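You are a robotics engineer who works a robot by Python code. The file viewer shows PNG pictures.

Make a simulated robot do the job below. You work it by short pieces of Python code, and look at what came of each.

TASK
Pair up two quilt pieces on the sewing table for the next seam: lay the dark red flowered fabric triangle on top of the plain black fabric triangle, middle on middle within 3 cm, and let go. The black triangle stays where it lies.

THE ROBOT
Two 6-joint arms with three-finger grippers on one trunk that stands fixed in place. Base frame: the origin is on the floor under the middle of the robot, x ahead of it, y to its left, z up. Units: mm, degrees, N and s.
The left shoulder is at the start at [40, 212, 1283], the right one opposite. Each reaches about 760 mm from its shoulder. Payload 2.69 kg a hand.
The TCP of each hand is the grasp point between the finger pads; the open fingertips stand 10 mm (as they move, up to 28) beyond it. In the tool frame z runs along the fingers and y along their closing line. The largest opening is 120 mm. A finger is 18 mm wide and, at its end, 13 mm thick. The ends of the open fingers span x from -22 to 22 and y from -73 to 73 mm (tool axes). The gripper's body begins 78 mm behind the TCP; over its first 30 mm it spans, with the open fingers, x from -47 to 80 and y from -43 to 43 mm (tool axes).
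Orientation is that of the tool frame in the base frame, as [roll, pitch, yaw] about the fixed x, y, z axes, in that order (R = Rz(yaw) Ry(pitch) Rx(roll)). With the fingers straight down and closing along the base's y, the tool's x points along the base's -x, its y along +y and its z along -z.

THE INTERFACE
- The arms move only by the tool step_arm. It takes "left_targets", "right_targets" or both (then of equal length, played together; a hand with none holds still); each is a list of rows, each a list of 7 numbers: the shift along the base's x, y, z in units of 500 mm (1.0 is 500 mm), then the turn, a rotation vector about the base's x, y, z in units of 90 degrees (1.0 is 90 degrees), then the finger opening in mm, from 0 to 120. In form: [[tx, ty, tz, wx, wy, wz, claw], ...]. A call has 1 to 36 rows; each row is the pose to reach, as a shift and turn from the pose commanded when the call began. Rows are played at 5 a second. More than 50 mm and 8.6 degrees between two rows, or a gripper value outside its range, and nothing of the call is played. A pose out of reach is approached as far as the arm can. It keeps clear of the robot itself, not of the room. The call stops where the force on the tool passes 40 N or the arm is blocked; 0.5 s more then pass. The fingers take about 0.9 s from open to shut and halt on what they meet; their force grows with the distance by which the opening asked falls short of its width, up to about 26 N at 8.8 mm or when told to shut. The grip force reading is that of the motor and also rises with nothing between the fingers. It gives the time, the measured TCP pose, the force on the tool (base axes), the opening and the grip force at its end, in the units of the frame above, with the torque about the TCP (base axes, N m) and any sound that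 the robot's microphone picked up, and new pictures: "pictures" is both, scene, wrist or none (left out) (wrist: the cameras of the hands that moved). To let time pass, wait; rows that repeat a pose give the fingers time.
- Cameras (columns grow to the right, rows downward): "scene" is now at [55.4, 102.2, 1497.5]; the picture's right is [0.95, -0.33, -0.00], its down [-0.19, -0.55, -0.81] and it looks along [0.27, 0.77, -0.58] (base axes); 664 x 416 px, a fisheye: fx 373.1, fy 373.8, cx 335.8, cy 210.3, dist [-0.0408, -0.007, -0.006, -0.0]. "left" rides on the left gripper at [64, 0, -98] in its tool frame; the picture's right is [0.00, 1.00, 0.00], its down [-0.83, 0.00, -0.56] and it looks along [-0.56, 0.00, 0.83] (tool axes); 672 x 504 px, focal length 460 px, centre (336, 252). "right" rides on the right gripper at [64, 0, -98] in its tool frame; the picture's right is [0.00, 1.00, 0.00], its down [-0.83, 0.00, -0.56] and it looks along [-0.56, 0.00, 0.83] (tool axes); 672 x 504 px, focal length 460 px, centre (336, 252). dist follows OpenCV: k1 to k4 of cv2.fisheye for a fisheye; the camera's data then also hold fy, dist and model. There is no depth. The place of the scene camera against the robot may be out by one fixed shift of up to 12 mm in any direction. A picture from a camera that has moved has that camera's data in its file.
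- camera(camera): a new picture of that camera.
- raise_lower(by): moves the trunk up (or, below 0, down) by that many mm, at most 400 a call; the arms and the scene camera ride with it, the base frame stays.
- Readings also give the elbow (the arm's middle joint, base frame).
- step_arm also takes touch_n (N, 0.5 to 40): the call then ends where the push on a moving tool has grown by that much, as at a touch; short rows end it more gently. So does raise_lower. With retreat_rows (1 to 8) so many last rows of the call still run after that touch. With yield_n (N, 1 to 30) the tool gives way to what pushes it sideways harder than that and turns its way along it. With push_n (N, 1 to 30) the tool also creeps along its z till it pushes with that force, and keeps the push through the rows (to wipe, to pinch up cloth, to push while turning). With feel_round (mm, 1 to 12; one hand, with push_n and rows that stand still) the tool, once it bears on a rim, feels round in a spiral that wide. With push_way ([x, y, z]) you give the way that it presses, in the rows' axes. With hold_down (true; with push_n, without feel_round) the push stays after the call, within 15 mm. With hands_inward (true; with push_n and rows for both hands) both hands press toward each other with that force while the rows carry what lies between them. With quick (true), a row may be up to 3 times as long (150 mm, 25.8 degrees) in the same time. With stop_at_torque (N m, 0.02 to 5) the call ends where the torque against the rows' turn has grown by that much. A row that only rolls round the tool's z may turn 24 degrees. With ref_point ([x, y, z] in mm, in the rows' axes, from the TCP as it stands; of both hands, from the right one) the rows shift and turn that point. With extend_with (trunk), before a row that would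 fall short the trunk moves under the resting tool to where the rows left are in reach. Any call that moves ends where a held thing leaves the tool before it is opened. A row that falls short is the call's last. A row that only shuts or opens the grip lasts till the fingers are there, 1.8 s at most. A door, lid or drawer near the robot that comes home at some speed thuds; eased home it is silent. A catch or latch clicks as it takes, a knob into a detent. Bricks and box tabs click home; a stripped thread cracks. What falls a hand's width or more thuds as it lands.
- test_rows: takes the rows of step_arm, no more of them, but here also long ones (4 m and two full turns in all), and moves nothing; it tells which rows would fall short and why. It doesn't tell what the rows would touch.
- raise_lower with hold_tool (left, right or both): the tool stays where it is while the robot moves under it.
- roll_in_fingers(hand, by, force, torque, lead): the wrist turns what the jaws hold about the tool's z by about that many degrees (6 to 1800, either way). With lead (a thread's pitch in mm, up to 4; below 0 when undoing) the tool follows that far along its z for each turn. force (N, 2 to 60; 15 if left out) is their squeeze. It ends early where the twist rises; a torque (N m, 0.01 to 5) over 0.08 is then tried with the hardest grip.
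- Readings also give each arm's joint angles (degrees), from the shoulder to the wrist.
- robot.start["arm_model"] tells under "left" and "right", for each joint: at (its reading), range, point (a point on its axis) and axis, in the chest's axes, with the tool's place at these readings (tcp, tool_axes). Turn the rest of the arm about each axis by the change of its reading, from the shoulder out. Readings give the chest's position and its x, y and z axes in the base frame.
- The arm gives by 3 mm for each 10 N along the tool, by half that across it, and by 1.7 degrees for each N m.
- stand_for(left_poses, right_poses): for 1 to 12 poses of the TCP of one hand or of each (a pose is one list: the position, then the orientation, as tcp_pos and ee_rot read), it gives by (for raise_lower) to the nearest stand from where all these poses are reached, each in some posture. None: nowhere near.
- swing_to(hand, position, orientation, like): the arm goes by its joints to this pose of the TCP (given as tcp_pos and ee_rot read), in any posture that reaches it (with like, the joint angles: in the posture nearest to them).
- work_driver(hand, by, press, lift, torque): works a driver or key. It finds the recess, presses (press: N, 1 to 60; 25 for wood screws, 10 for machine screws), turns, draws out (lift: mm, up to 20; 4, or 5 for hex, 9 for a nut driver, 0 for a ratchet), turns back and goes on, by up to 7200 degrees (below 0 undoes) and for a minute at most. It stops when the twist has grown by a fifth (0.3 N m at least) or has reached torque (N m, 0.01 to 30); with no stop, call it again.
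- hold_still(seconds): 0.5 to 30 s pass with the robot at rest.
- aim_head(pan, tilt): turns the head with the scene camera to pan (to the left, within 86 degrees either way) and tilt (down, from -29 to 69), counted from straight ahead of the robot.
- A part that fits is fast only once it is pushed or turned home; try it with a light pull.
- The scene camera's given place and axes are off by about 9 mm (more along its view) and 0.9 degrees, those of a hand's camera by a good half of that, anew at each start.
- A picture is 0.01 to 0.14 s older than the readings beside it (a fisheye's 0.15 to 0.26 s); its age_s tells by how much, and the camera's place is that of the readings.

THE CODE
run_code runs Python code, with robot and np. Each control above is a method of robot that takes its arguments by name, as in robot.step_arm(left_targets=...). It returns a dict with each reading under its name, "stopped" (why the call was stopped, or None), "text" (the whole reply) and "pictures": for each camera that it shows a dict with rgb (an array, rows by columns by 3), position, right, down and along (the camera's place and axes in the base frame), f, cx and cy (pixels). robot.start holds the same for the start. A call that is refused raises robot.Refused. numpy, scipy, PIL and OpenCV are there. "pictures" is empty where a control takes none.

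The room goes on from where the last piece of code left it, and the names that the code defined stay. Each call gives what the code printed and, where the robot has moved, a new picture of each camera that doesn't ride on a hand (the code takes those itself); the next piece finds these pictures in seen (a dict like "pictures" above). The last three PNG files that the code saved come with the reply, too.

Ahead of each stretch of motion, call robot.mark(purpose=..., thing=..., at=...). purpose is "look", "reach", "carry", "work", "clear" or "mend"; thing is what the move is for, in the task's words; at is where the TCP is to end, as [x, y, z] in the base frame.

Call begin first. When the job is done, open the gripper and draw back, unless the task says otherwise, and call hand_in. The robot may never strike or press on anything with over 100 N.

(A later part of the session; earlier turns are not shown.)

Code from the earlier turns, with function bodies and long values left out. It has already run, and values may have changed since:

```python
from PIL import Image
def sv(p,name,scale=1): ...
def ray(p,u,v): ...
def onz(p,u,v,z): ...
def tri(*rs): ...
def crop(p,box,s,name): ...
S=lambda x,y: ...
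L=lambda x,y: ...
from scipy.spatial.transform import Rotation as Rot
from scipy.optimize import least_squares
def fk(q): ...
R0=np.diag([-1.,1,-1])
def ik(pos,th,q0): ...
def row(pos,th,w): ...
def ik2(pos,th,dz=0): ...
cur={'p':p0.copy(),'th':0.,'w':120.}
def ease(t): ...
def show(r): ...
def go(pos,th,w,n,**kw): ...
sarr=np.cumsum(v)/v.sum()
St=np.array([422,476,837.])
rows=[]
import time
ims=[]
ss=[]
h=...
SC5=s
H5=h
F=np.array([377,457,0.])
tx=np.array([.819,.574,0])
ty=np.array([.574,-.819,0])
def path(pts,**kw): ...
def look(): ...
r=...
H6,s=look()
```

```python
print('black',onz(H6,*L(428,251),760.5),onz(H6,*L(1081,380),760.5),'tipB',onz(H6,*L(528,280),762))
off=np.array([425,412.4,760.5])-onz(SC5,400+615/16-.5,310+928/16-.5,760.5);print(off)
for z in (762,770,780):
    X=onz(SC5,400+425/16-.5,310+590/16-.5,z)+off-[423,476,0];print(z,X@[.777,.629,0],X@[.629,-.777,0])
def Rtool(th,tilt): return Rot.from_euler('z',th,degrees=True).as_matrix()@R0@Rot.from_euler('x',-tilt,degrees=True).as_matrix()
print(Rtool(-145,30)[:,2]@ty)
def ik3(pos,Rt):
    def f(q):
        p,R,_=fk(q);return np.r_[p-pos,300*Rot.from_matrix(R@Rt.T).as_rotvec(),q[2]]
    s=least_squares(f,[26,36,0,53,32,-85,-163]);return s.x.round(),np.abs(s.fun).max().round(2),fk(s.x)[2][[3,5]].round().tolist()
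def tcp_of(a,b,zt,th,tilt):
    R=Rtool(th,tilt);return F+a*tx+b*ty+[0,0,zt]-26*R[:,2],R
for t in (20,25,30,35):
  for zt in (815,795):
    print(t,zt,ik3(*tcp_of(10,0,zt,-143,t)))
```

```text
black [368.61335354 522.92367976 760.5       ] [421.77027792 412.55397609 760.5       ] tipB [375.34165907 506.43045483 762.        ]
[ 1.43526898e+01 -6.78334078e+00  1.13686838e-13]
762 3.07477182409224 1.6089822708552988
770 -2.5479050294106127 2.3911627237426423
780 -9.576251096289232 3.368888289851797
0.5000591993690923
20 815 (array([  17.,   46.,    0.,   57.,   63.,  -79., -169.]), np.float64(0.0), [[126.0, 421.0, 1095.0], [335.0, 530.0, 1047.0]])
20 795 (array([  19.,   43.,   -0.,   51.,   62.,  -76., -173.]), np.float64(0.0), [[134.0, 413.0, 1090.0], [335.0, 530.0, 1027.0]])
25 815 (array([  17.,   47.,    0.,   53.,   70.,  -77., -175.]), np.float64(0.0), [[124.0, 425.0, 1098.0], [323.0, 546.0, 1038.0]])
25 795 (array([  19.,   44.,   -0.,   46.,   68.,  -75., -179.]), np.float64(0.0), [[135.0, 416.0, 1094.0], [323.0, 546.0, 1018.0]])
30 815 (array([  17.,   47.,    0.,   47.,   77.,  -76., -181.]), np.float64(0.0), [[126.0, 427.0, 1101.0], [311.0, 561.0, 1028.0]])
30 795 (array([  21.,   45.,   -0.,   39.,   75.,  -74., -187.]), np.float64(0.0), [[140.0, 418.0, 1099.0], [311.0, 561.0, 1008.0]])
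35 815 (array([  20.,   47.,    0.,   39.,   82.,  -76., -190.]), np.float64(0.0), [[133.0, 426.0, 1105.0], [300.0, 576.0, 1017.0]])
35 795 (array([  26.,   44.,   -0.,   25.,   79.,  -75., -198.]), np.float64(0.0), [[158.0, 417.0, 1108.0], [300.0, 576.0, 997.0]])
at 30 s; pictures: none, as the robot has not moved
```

```python
cur['R']=Rtool(cur['th'],0)
cur['s']=np.array([21,-16,792,-142.5,0.])
def mk(states,ws):
    rows=[]
    for s_,w in zip(states,ws):
        p,R=tcp_of(*s_)
        rows.append(list((p-cur['p'])/500)+list(np.degrees(Rot.from_matrix(R@cur['R'].T).as_rotvec())/90)+[w])
    return rows,p,R
def run(states,ws,**kw):
    rows,p,R=mk(states,ws)
    t=robot.test_rows(left_targets=rows)['text'];print(t)
    if 'every row is in reach' not in t: return
    r=robot.step_arm(left_targets=rows,**kw);show(r)
    cur.update(p=p,R=R,s=np.array(states[-1],float),w=ws[-1]);return r
goal=np.array([14,-4,818,-125,28.])
print(ik3(*tcp_of(*goal)),ik3(*tcp_of(10,-8,795,-125,26)))
sts=[cur['s']+(goal-cur['s'])*ease(i/7) for i in range(1,8)]
robot.mark(purpose='mend',thing='dark red flowered fabric triangle',at=list(tcp_of(*goal)[0]))
r=run(sts,[0]*7)
H7,s=look()
```

```text
(array([   4.,   51.,    0.,   65.,   77.,  -64., -153.]), np.float64(0.0), [[81.0, 438.0, 1100.0], [291.0, 535.0, 1036.0]]) (array([   6.,   48.,    0.,   61.,   73.,  -64., -155.]), np.float64(0.0), [[88.0, 428.0, 1090.0], [292.0, 531.0, 1016.0]])
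every row is in reach
{'stopped': None, 'clock': 31.2, 'left_tcp_pos': [377.0, 474.9, 843.5], 'left_ee_rot': [152.1, -0.1, 55.0], 'left_wrist_force': [0.1, -0.3, -0.6], 'left_wrist_torque': [-0.02, -0.02, -0.02], 'left_width': 1.7, 'left_grip_force': 5.4, 'left_joint angles': [4.1, 50.7, 0.0, 65.8, 76.7, -63.7, -152.0], 'left_elbow': [81.0, 437.2, 1104.5], "left joints allow a turn about the tool's z of": [20.0, -320.0], 'chest position': [0.5, 0.0, 1283.9]}
at 31 s; pictures: scene, left.png, c1.png
```

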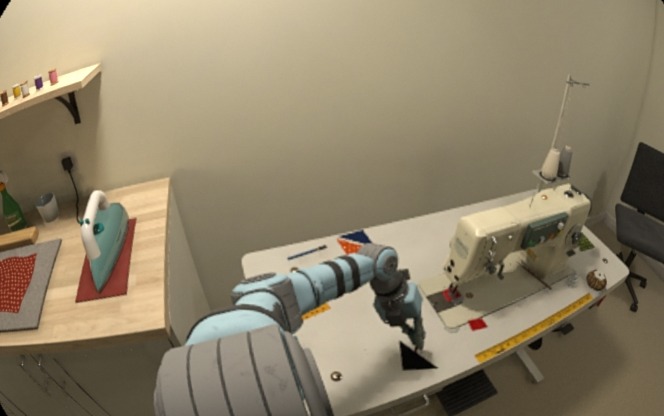

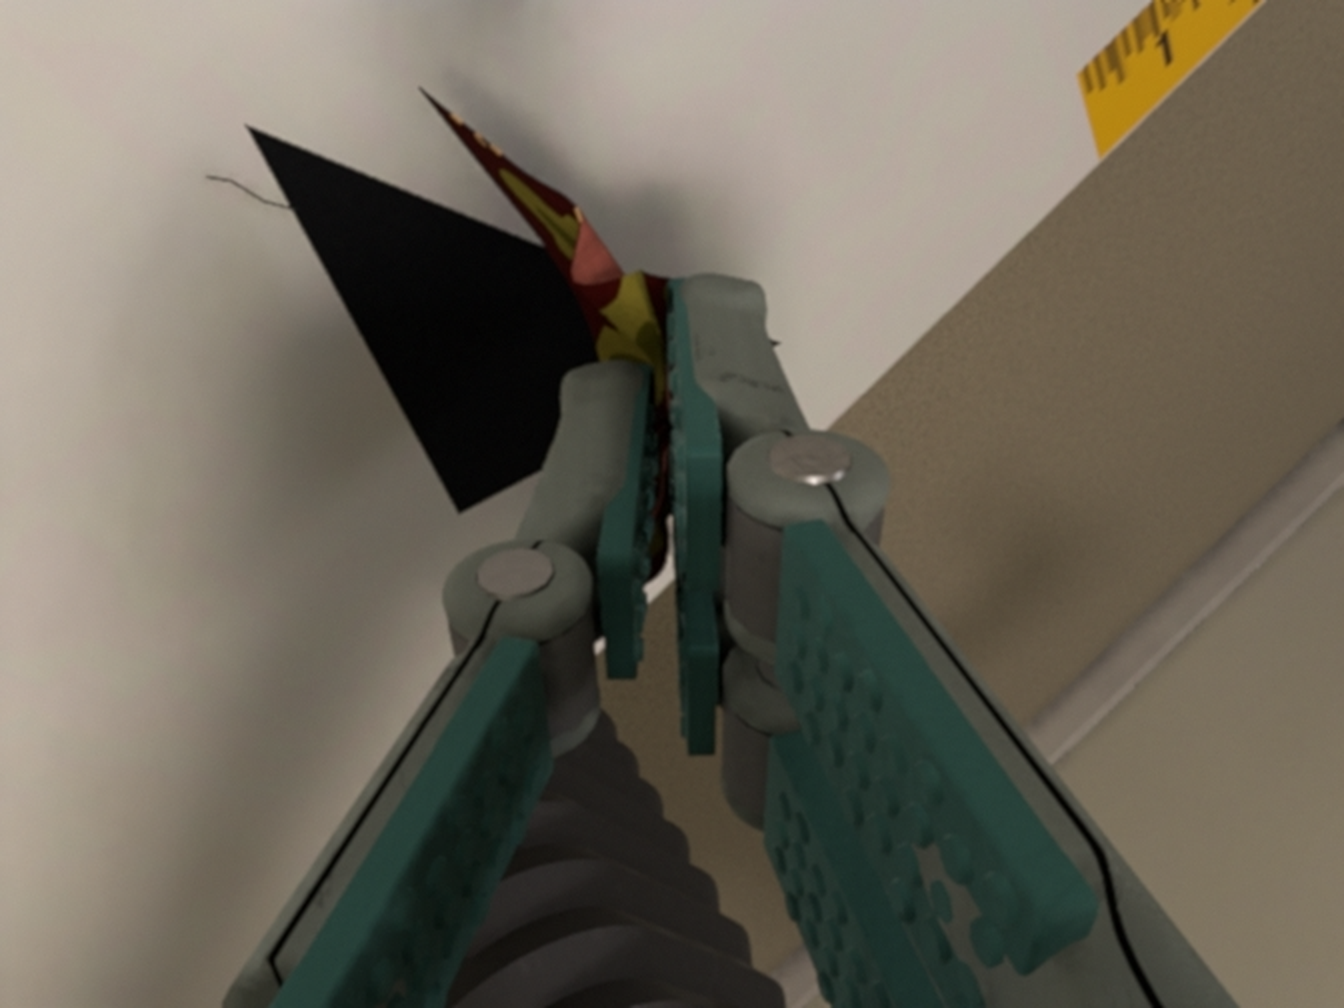

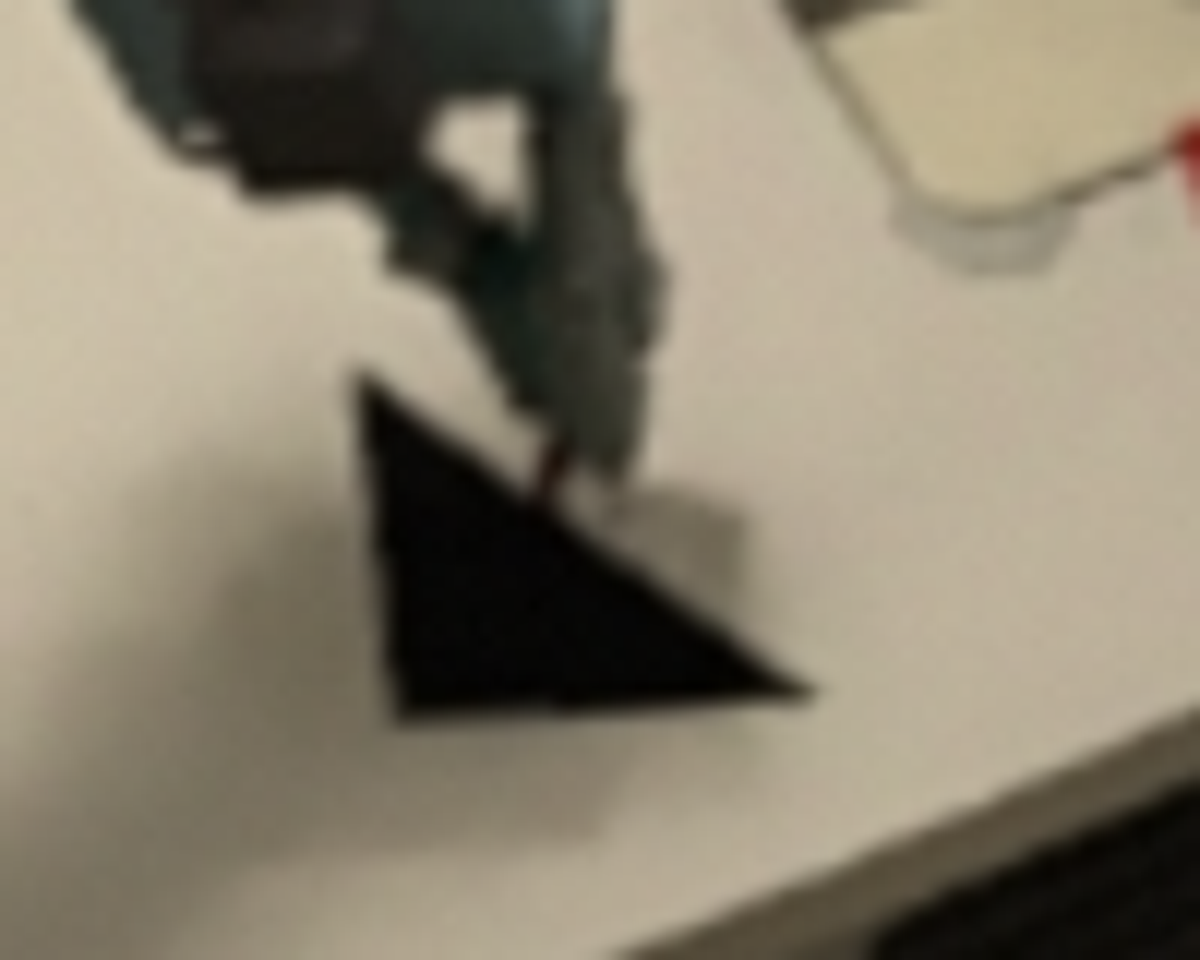

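```python
robot.mark(purpose='carry',thing='dark red flowered fabric triangle',at=[377,457,792])
sts=[(13.5,-4,814,-125,28),(12,-4,807,-125,28),(10.5,-5,801,-125.5,28),(9,-6,796,-126.5,27.5),(7.5,-6,791,-128,25.5),(6,-5,787,-130,22)]
r=run(sts,[0]*6)
H8,s=look()
```

```text
every row is in reach
{'stopped': None, 'clock': 33.1, 'left_tcp_pos': [372.0, 470.8, 812.3], 'left_ee_rot': [158.1, 0.1, 49.9], 'left_wrist_force': [0.3, 0.5, 0.1], 'left_wrist_torque': [0.0, 0.01, -0.04], 'left_width': 1.7, 'left_grip_force': 4.3, 'left_joint angles': [9.9, 45.2, 0.0, 59.2, 66.4, -68.6, -157.9], 'left_elbow': [105.0, 419.9, 1083.2], "left joints allow a turn about the tool's z of": [10.0, -330.0], 'chest position': [0.9, -0.2, 1283.9]}
at 33 s; pictures: scene, left.png, c1.png
```

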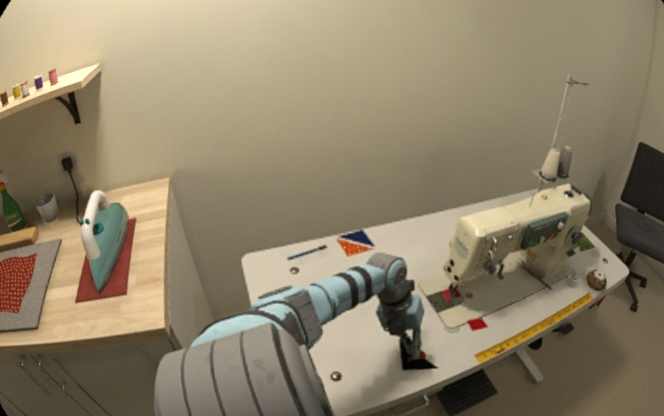

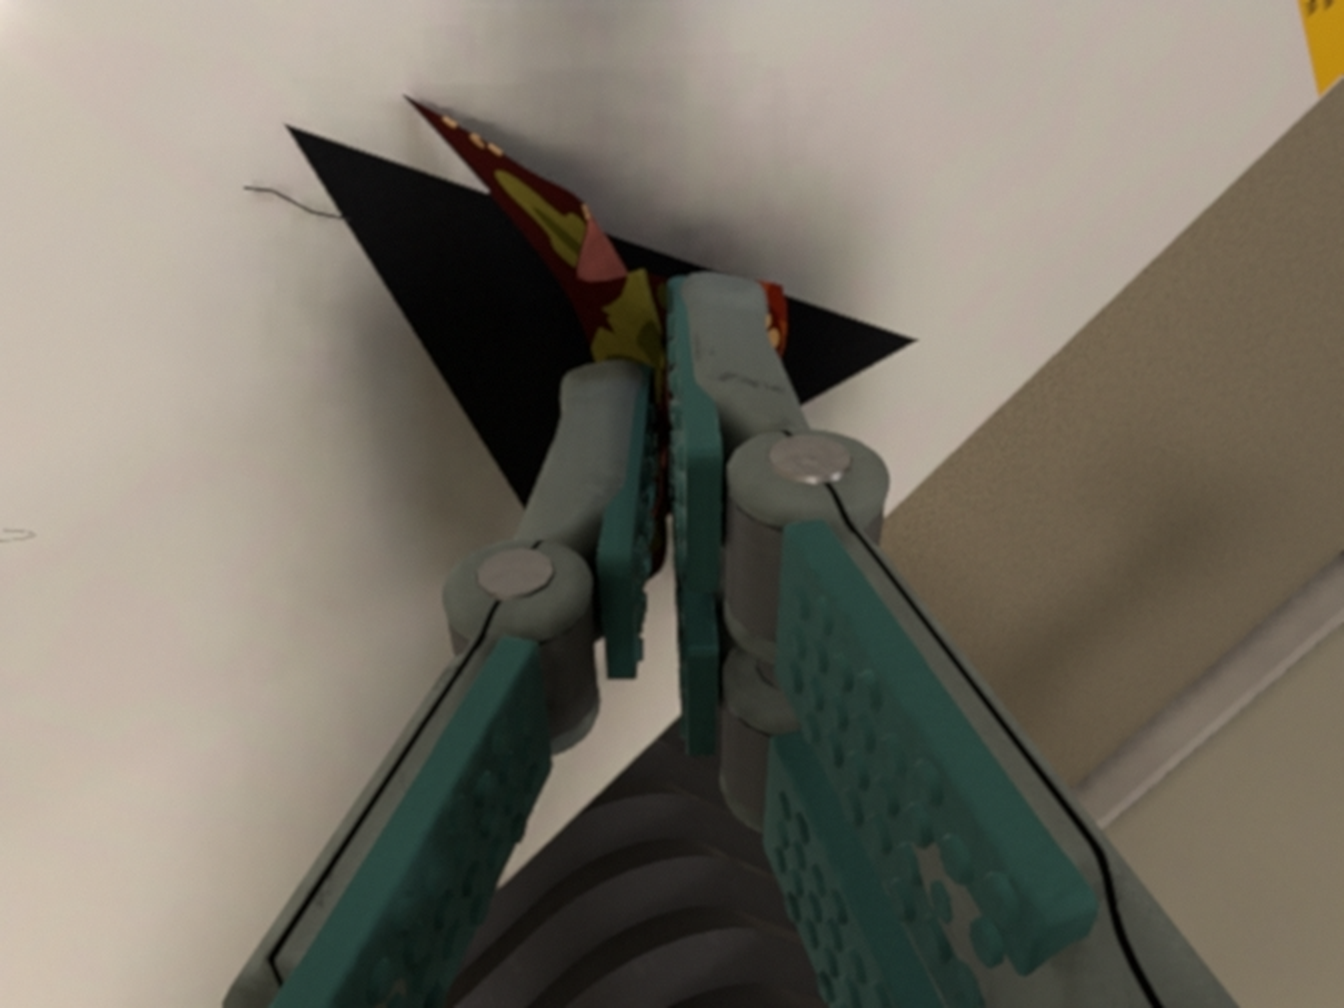

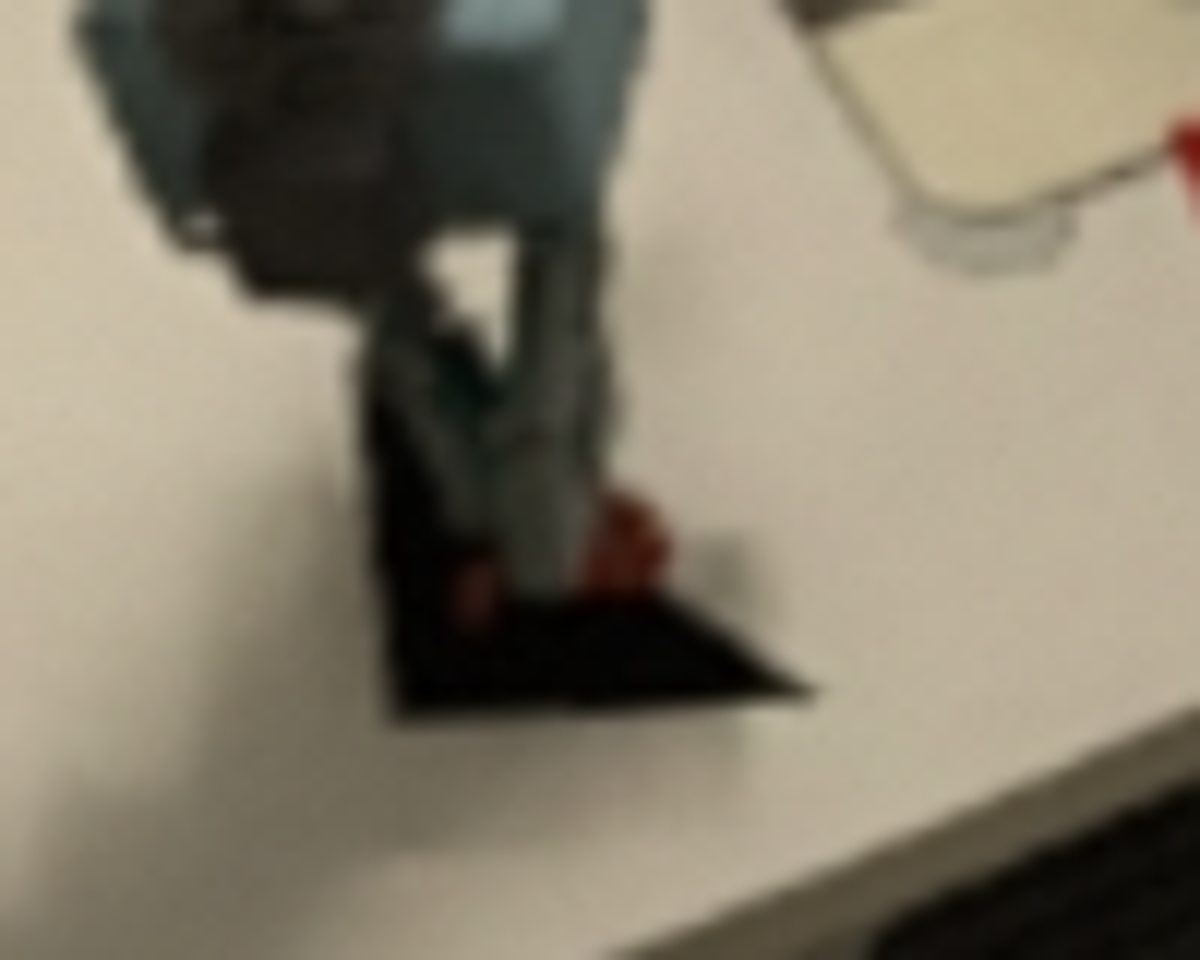

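```python
print('black',onz(H8,*L(284,123),760.5),onz(H8,*L(919,340),760.5))
robot.mark(purpose='mend',thing='dark red flowered fabric triangle',at=list(tcp_of(5,14,783,-131,17)[0]))
sts=[(6,-4,793,-129,25),(7,2,803,-128,28),(8,16,809,-128,30),(10,32,809,-128,31),(11,41,805,-128,31),(10.5,39,800,-128,31),(9,30,796,-128.5,29),(7,21,790,-130,24),(5,14,783,-131,17)]
r=run(sts,[0]*len(sts))
H9,s=look()
```

```text
black [370.37297468 521.69768266 760.5       ] [422.23838466 412.82170277 760.5       ]
every row is in reach
{'stopped': None, 'clock': 35.3, 'left_tcp_pos': [381.9, 454.2, 807.5], 'left_ee_rot': [162.9, 0.2, 48.8], 'left_wrist_force': [-0.5, 0.0, 0.0], 'left_wrist_torque': [0.01, 0.02, 0.0], 'left_width': 1.7, 'left_grip_force': 4.5, 'left_joint angles': [13.9, 41.0, 0.0, 60.6, 55.7, -73.4, -153.6], 'left_elbow': [119.4, 404.5, 1074.7], "left joints allow a turn about the tool's z of": [20.0, -320.0], 'chest position': [1.1, -0.4, 1282.7]}
at 35 s; pictures: scene, left.png, c1.png
```

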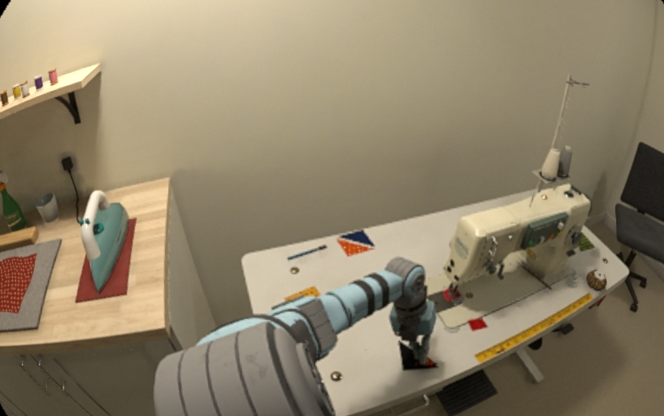

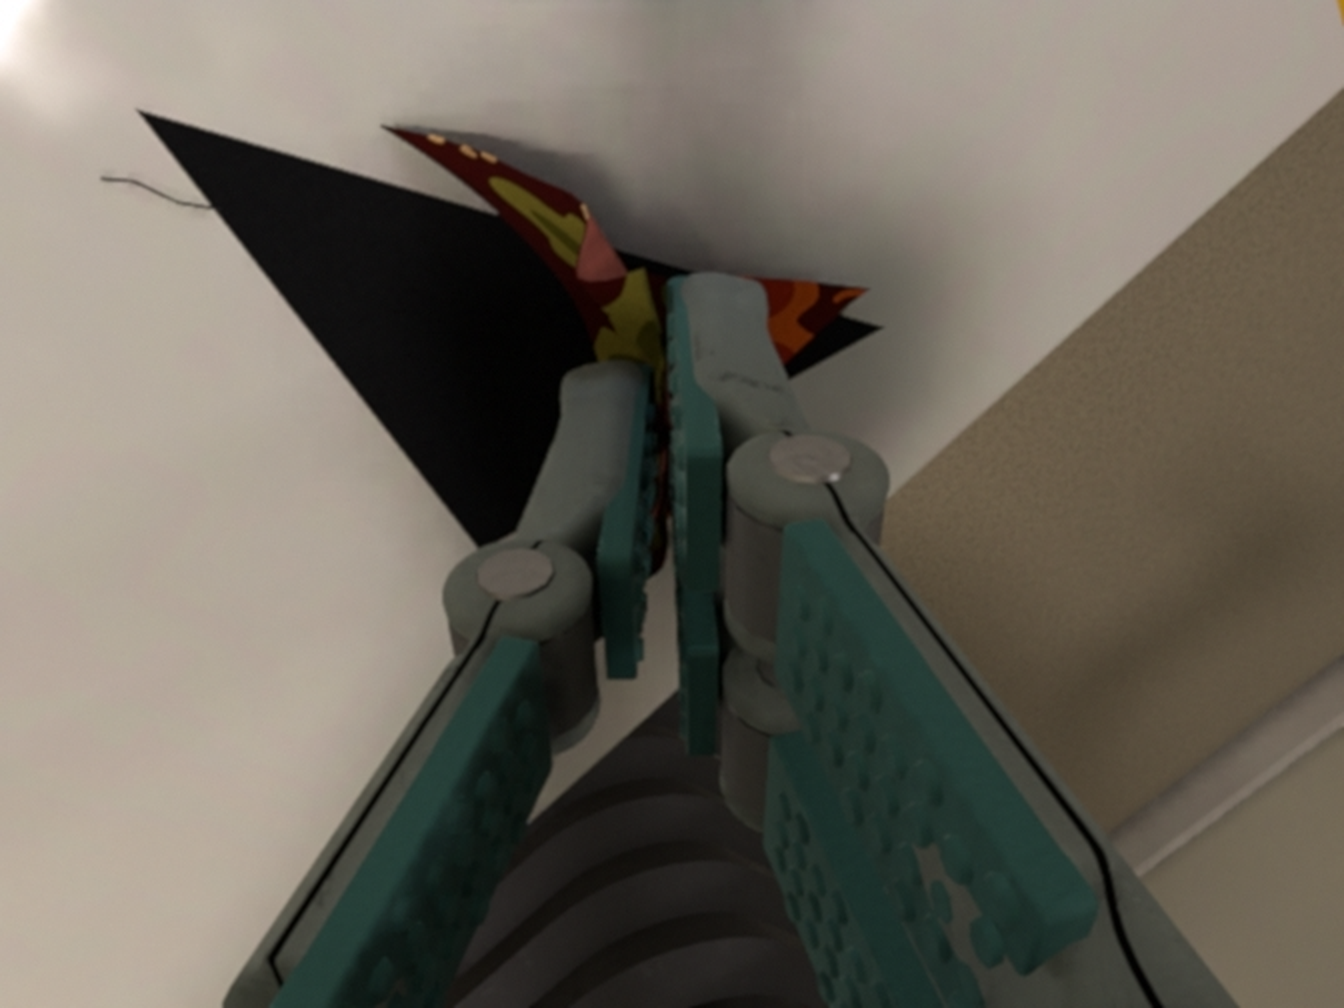

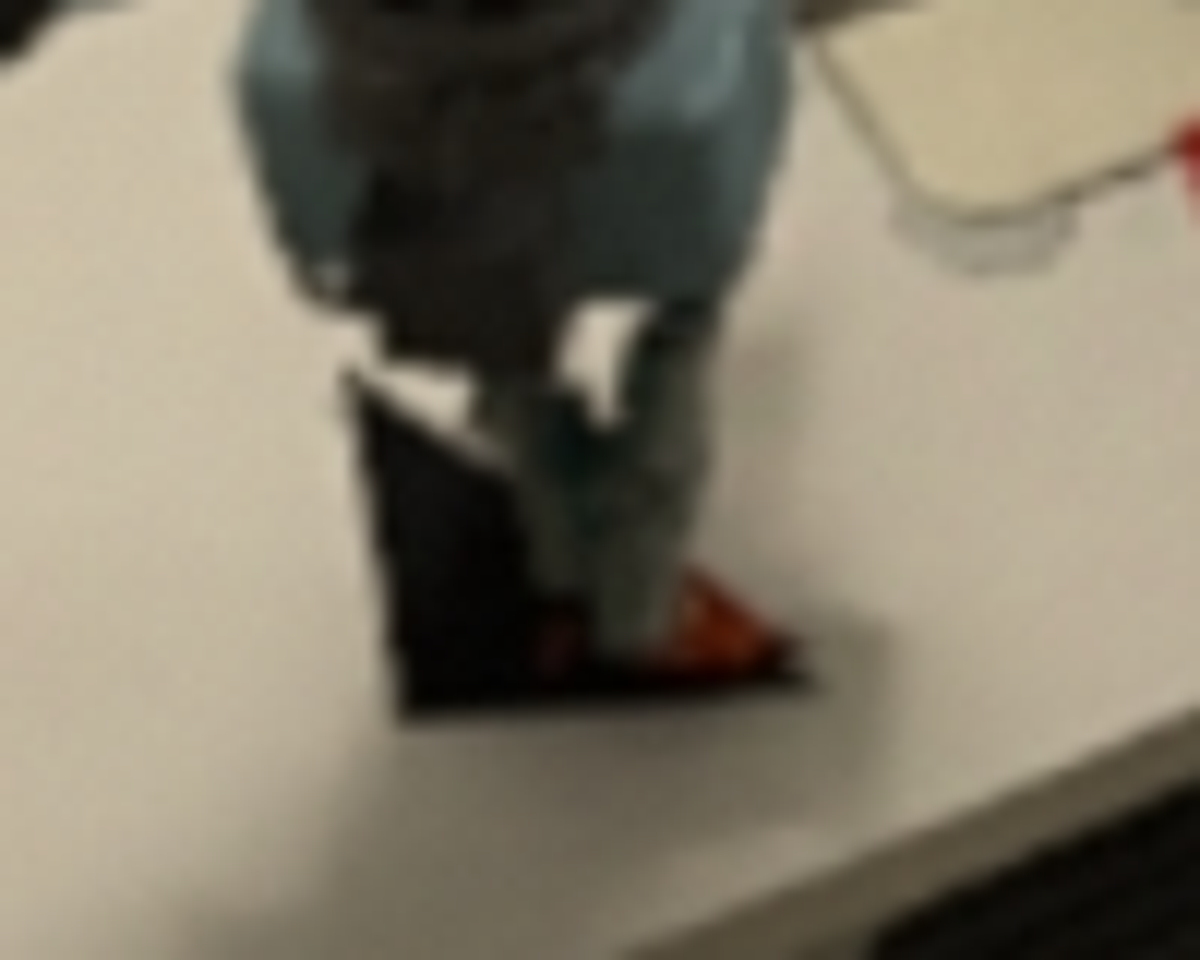

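```python
print('black',onz(H9,*L(134,108),760.5),onz(H9,*L(885,327),760.5))
robot.mark(purpose='carry',thing='dark red flowered fabric triangle',at=list(tcp_of(-1,5,767,-132,0)[0]))
sts=[(4,12,780,-131,14),(2,9,775,-131.5,8),(0,6,770,-132,2.5),(-1,5,767,-132,0)]
r=run(sts,[0]*len(sts))
H10,s=look()
```

```text
black [366.79492138 522.64335771 760.5       ] [422.85777994 413.82958378 760.5       ]
every row is in reach
{'stopped': None, 'clock': 36.7, 'left_tcp_pos': [377.8, 452.5, 792.1], 'left_ee_rot': [180.0, -0.2, 47.9], 'left_wrist_force': [-0.6, -0.6, 0.2], 'left_wrist_torque': [-0.03, -0.01, 0.03], 'left_width': 1.7, 'left_grip_force': 5.2, 'left_joint angles': [21.9, 32.5, 0.0, 57.3, 30.1, -83.5, -149.0], 'left_elbow': [157.7, 368.2, 1063.3], "left joints allow a turn about the tool's z of": [20.0, -320.0], 'chest position': [-0.0, 0.2, 1283.3]}
at 37 s; pictures: scene, left.png, c1.png
```

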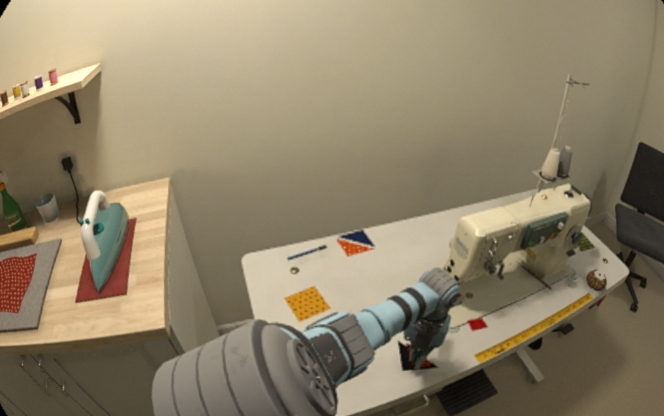

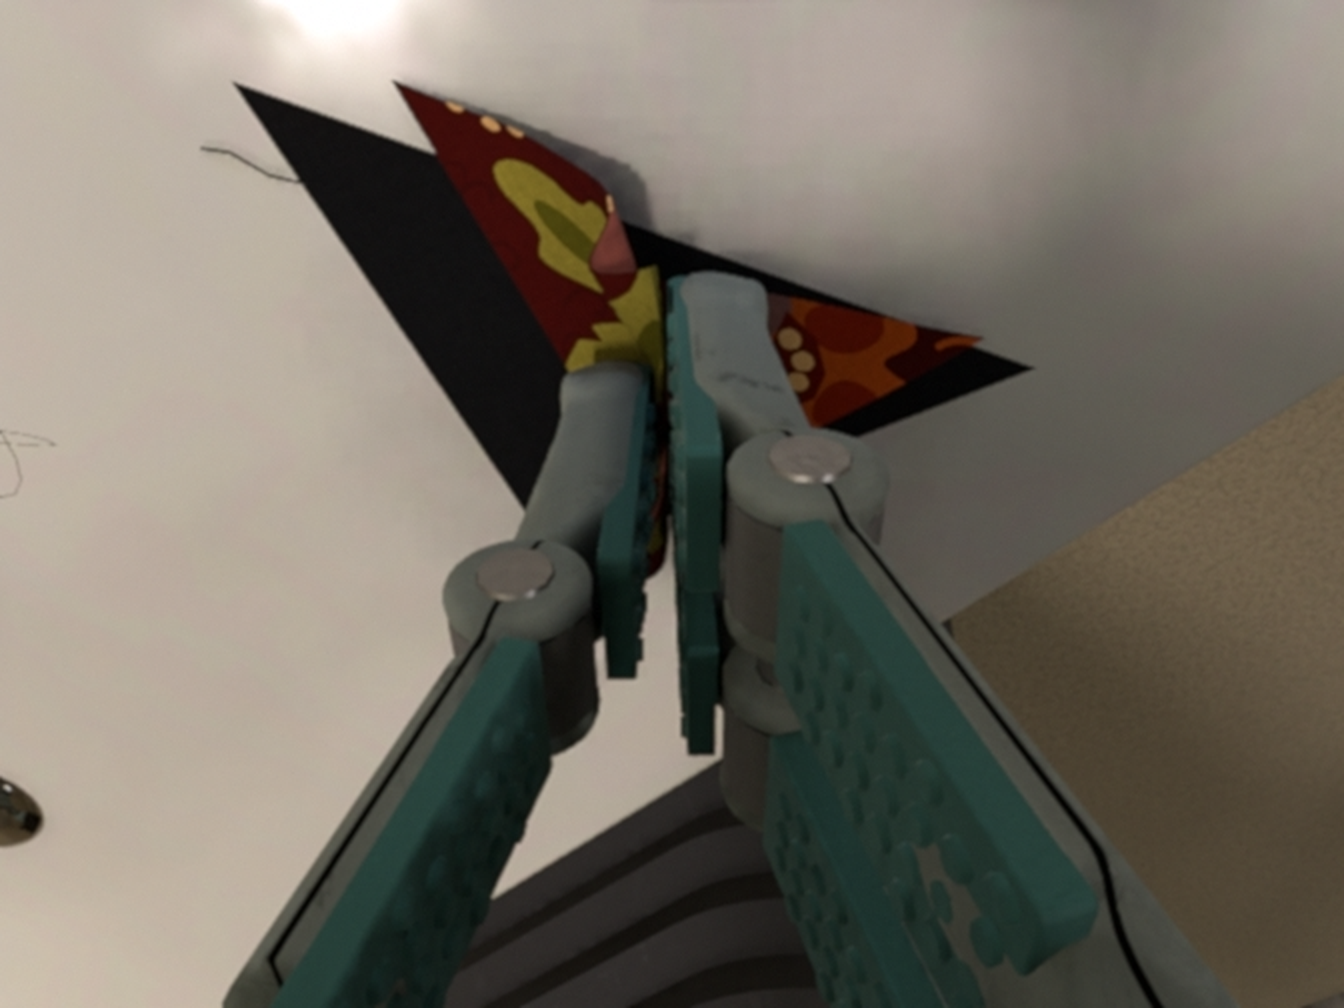

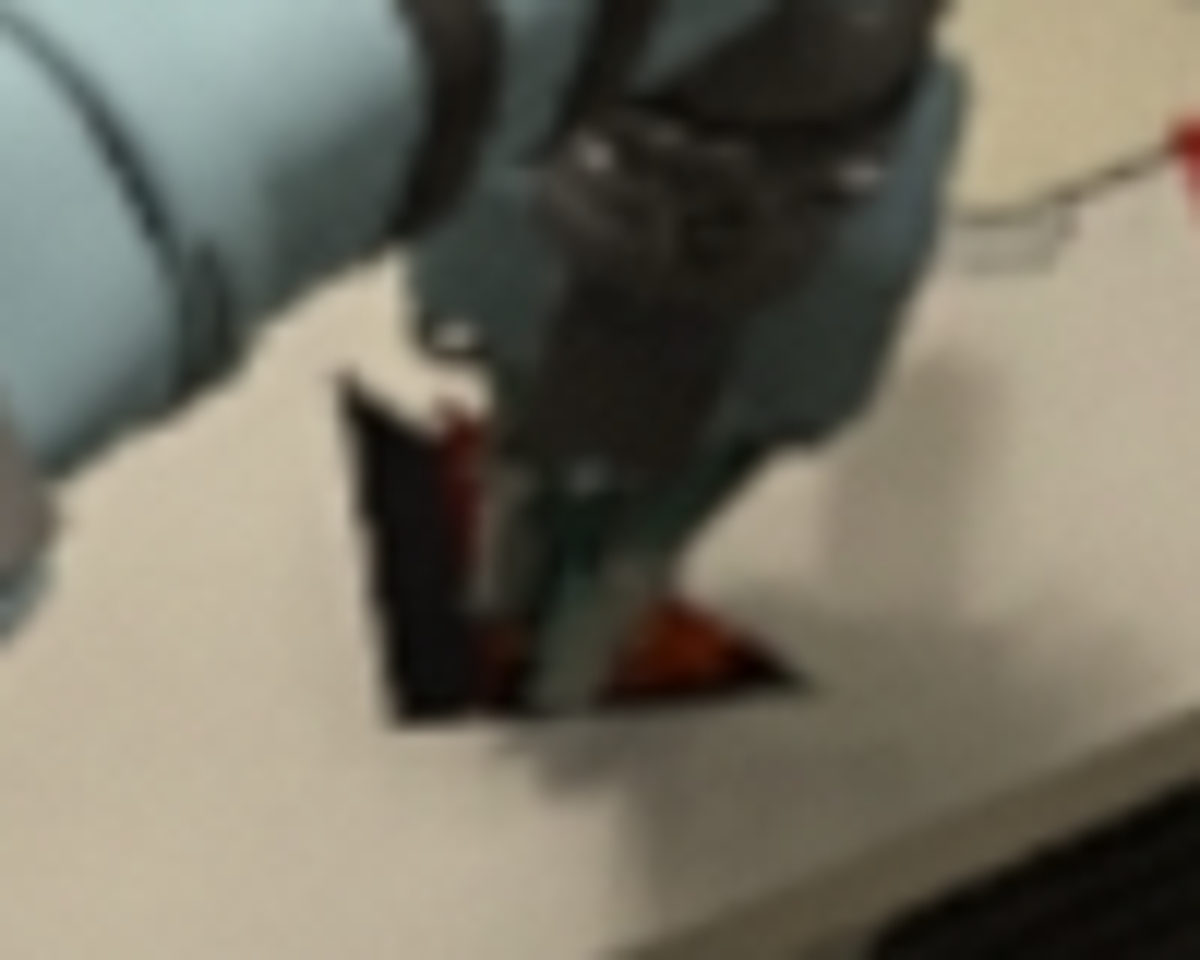

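```python
print('black',onz(H10,*L(232,81),760.5),onz(H10,*L(1036,368),760.5))
robot.mark(purpose='clear',thing='dark red flowered fabric triangle',at=list(tcp_of(-1,2,767,-132,0)[0]))
sts=[(-1,5,767,-132,0),(-1,4,767,-132,0),(-1,3,767,-132,0),(-1,2,767,-132,0)]
r=run(sts,[13,26,38,50])
H11,s=look()
```

```text
black [364.59510062 520.79949817 760.5       ] [421.64448834 413.26186445 760.5       ]
every row is in reach
{'stopped': None, 'clock': 38.2, 'left_tcp_pos': [378.0, 455.5, 792.8], 'left_ee_rot': [179.9, 0.0, 48.0], 'left_wrist_force': [-0.8, 0.4, -0.8], 'left_wrist_torque': [-0.03, 0.02, 0.03], 'left_width': 49.4, 'left_grip_force': 0.1, 'left_joint angles': [22.1, 32.8, 0.0, 56.4, 30.4, -83.1, -149.6], 'left_elbow': [158.1, 368.9, 1067.0], "left joints allow a turn about the tool's z of": [20.0, -320.0], 'chest position': [0.2, 0.2, 1283.3]}
at 38 s; pictures: scene, left.png, c1.png
```

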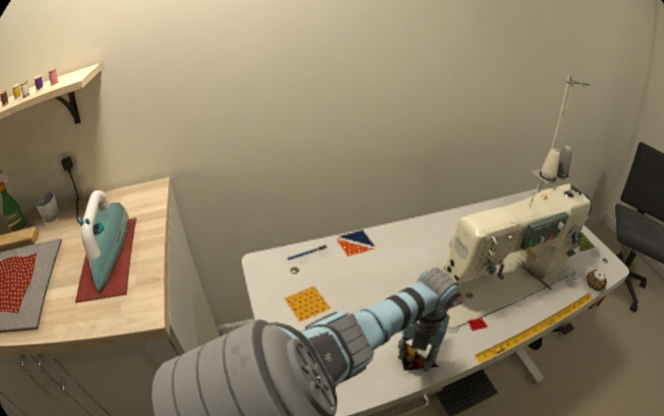

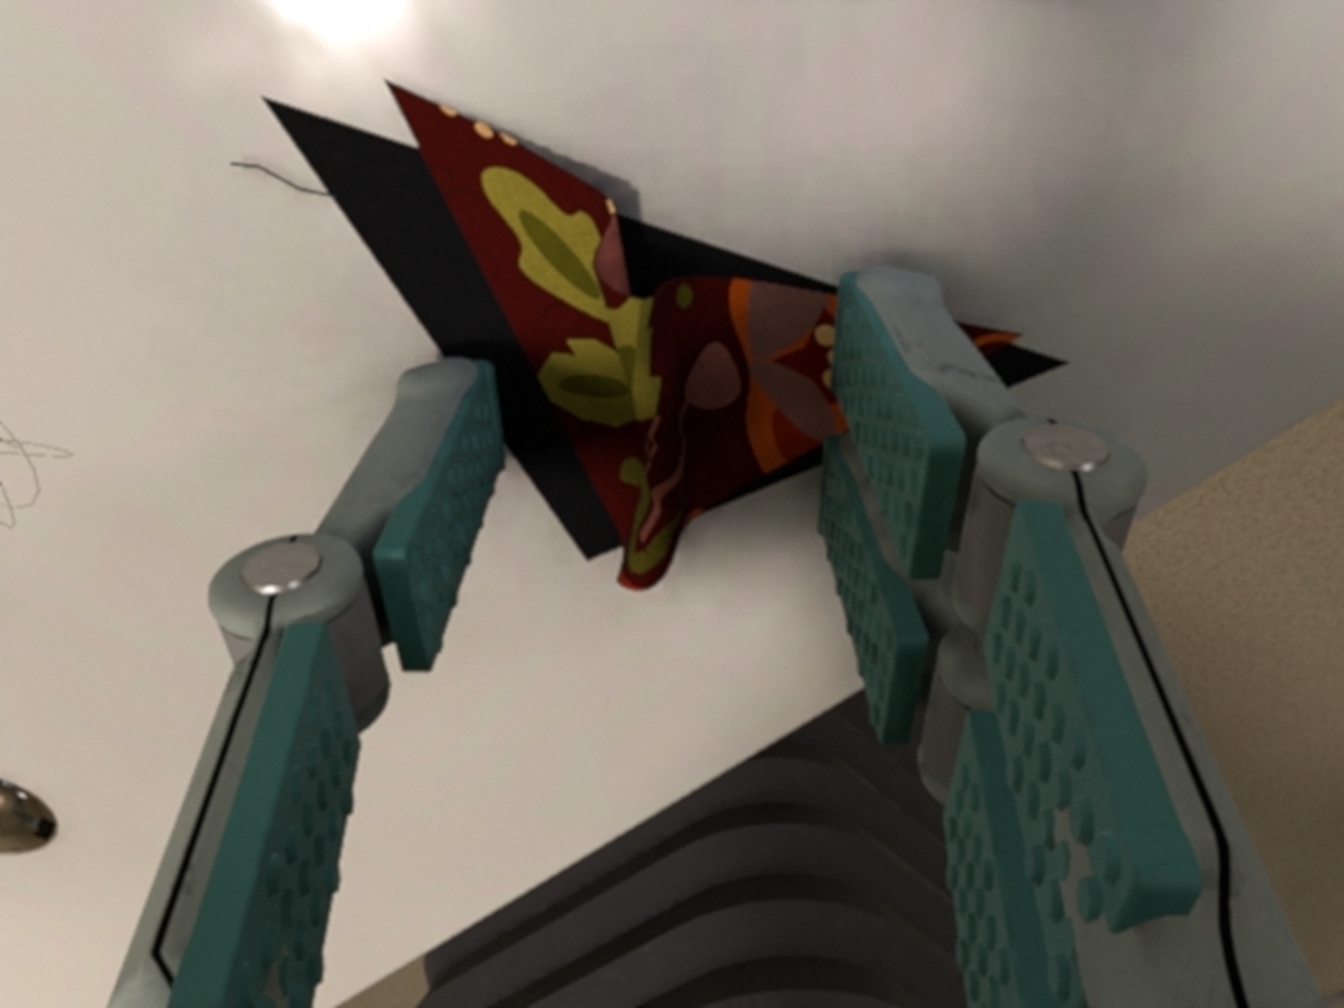

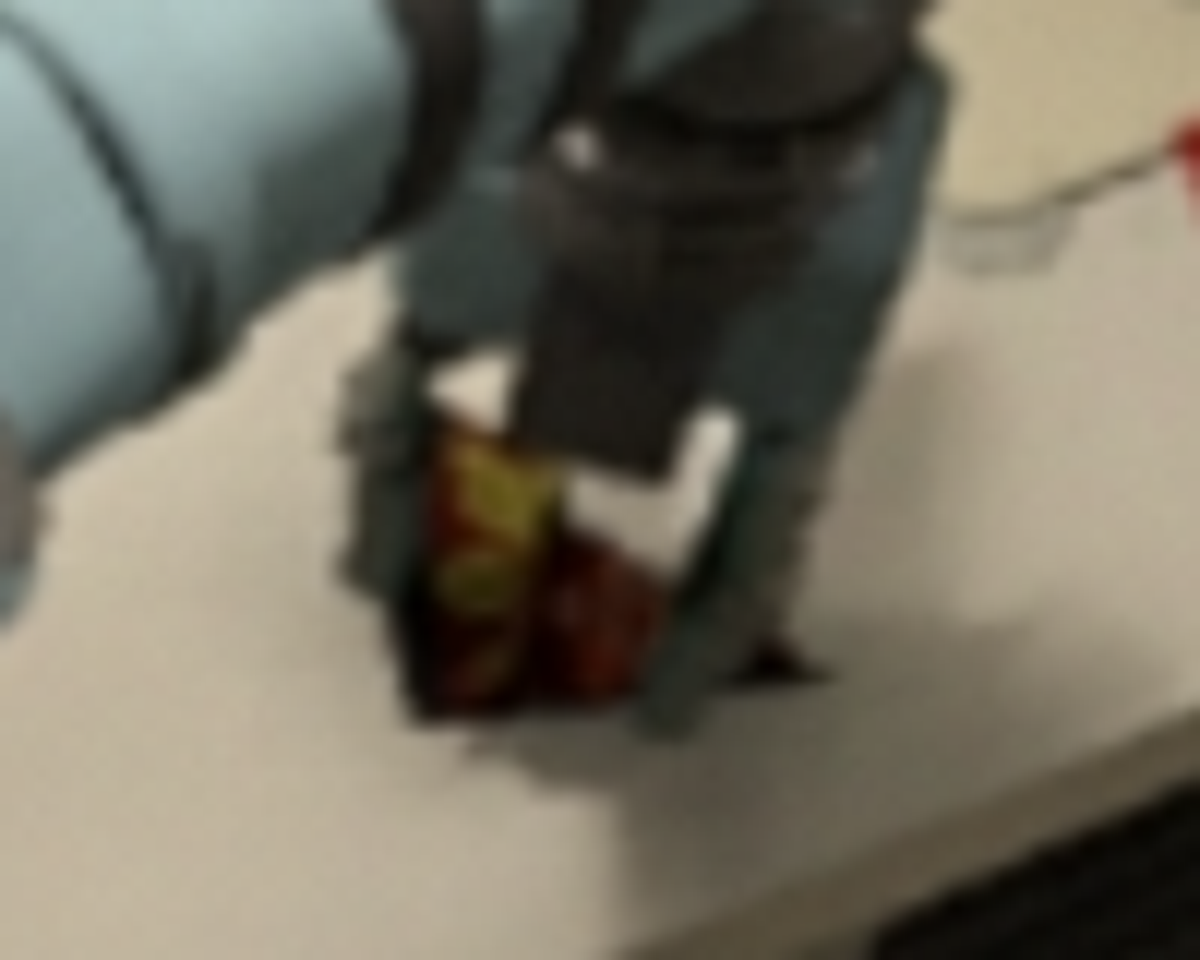

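```python
r=robot.hold_still(seconds=1.5)
H12,s=look()
crop(H12,(160,20,460,320),4,'c2.png')
for n,c in [('bfar',(260,95)),('bnear',(1072,362)),('bRA',(588,561)),('A',(385,78)),('B',(1024,334)),('kink',(612,199)),('Aleg',(540,380)),('Aleg2',(622,545))]:
    print(n,onz(H11,*L(*c),761).round(1))
```

```text
bfar [365.1 521.3 761. ]
bnear [425.4 414.2 761. ]
bRA [342.2 437.7 761. ]
A [379.  511.5 761. ]
B [422.3 423.4 761. ]
kink [390.  480.3 761. ]
Aleg [362.  467.9 761. ]
Aleg2 [349.2 436.1 761. ]
at 40 s; pictures: scene, left.png, c1.png, c2.png
```

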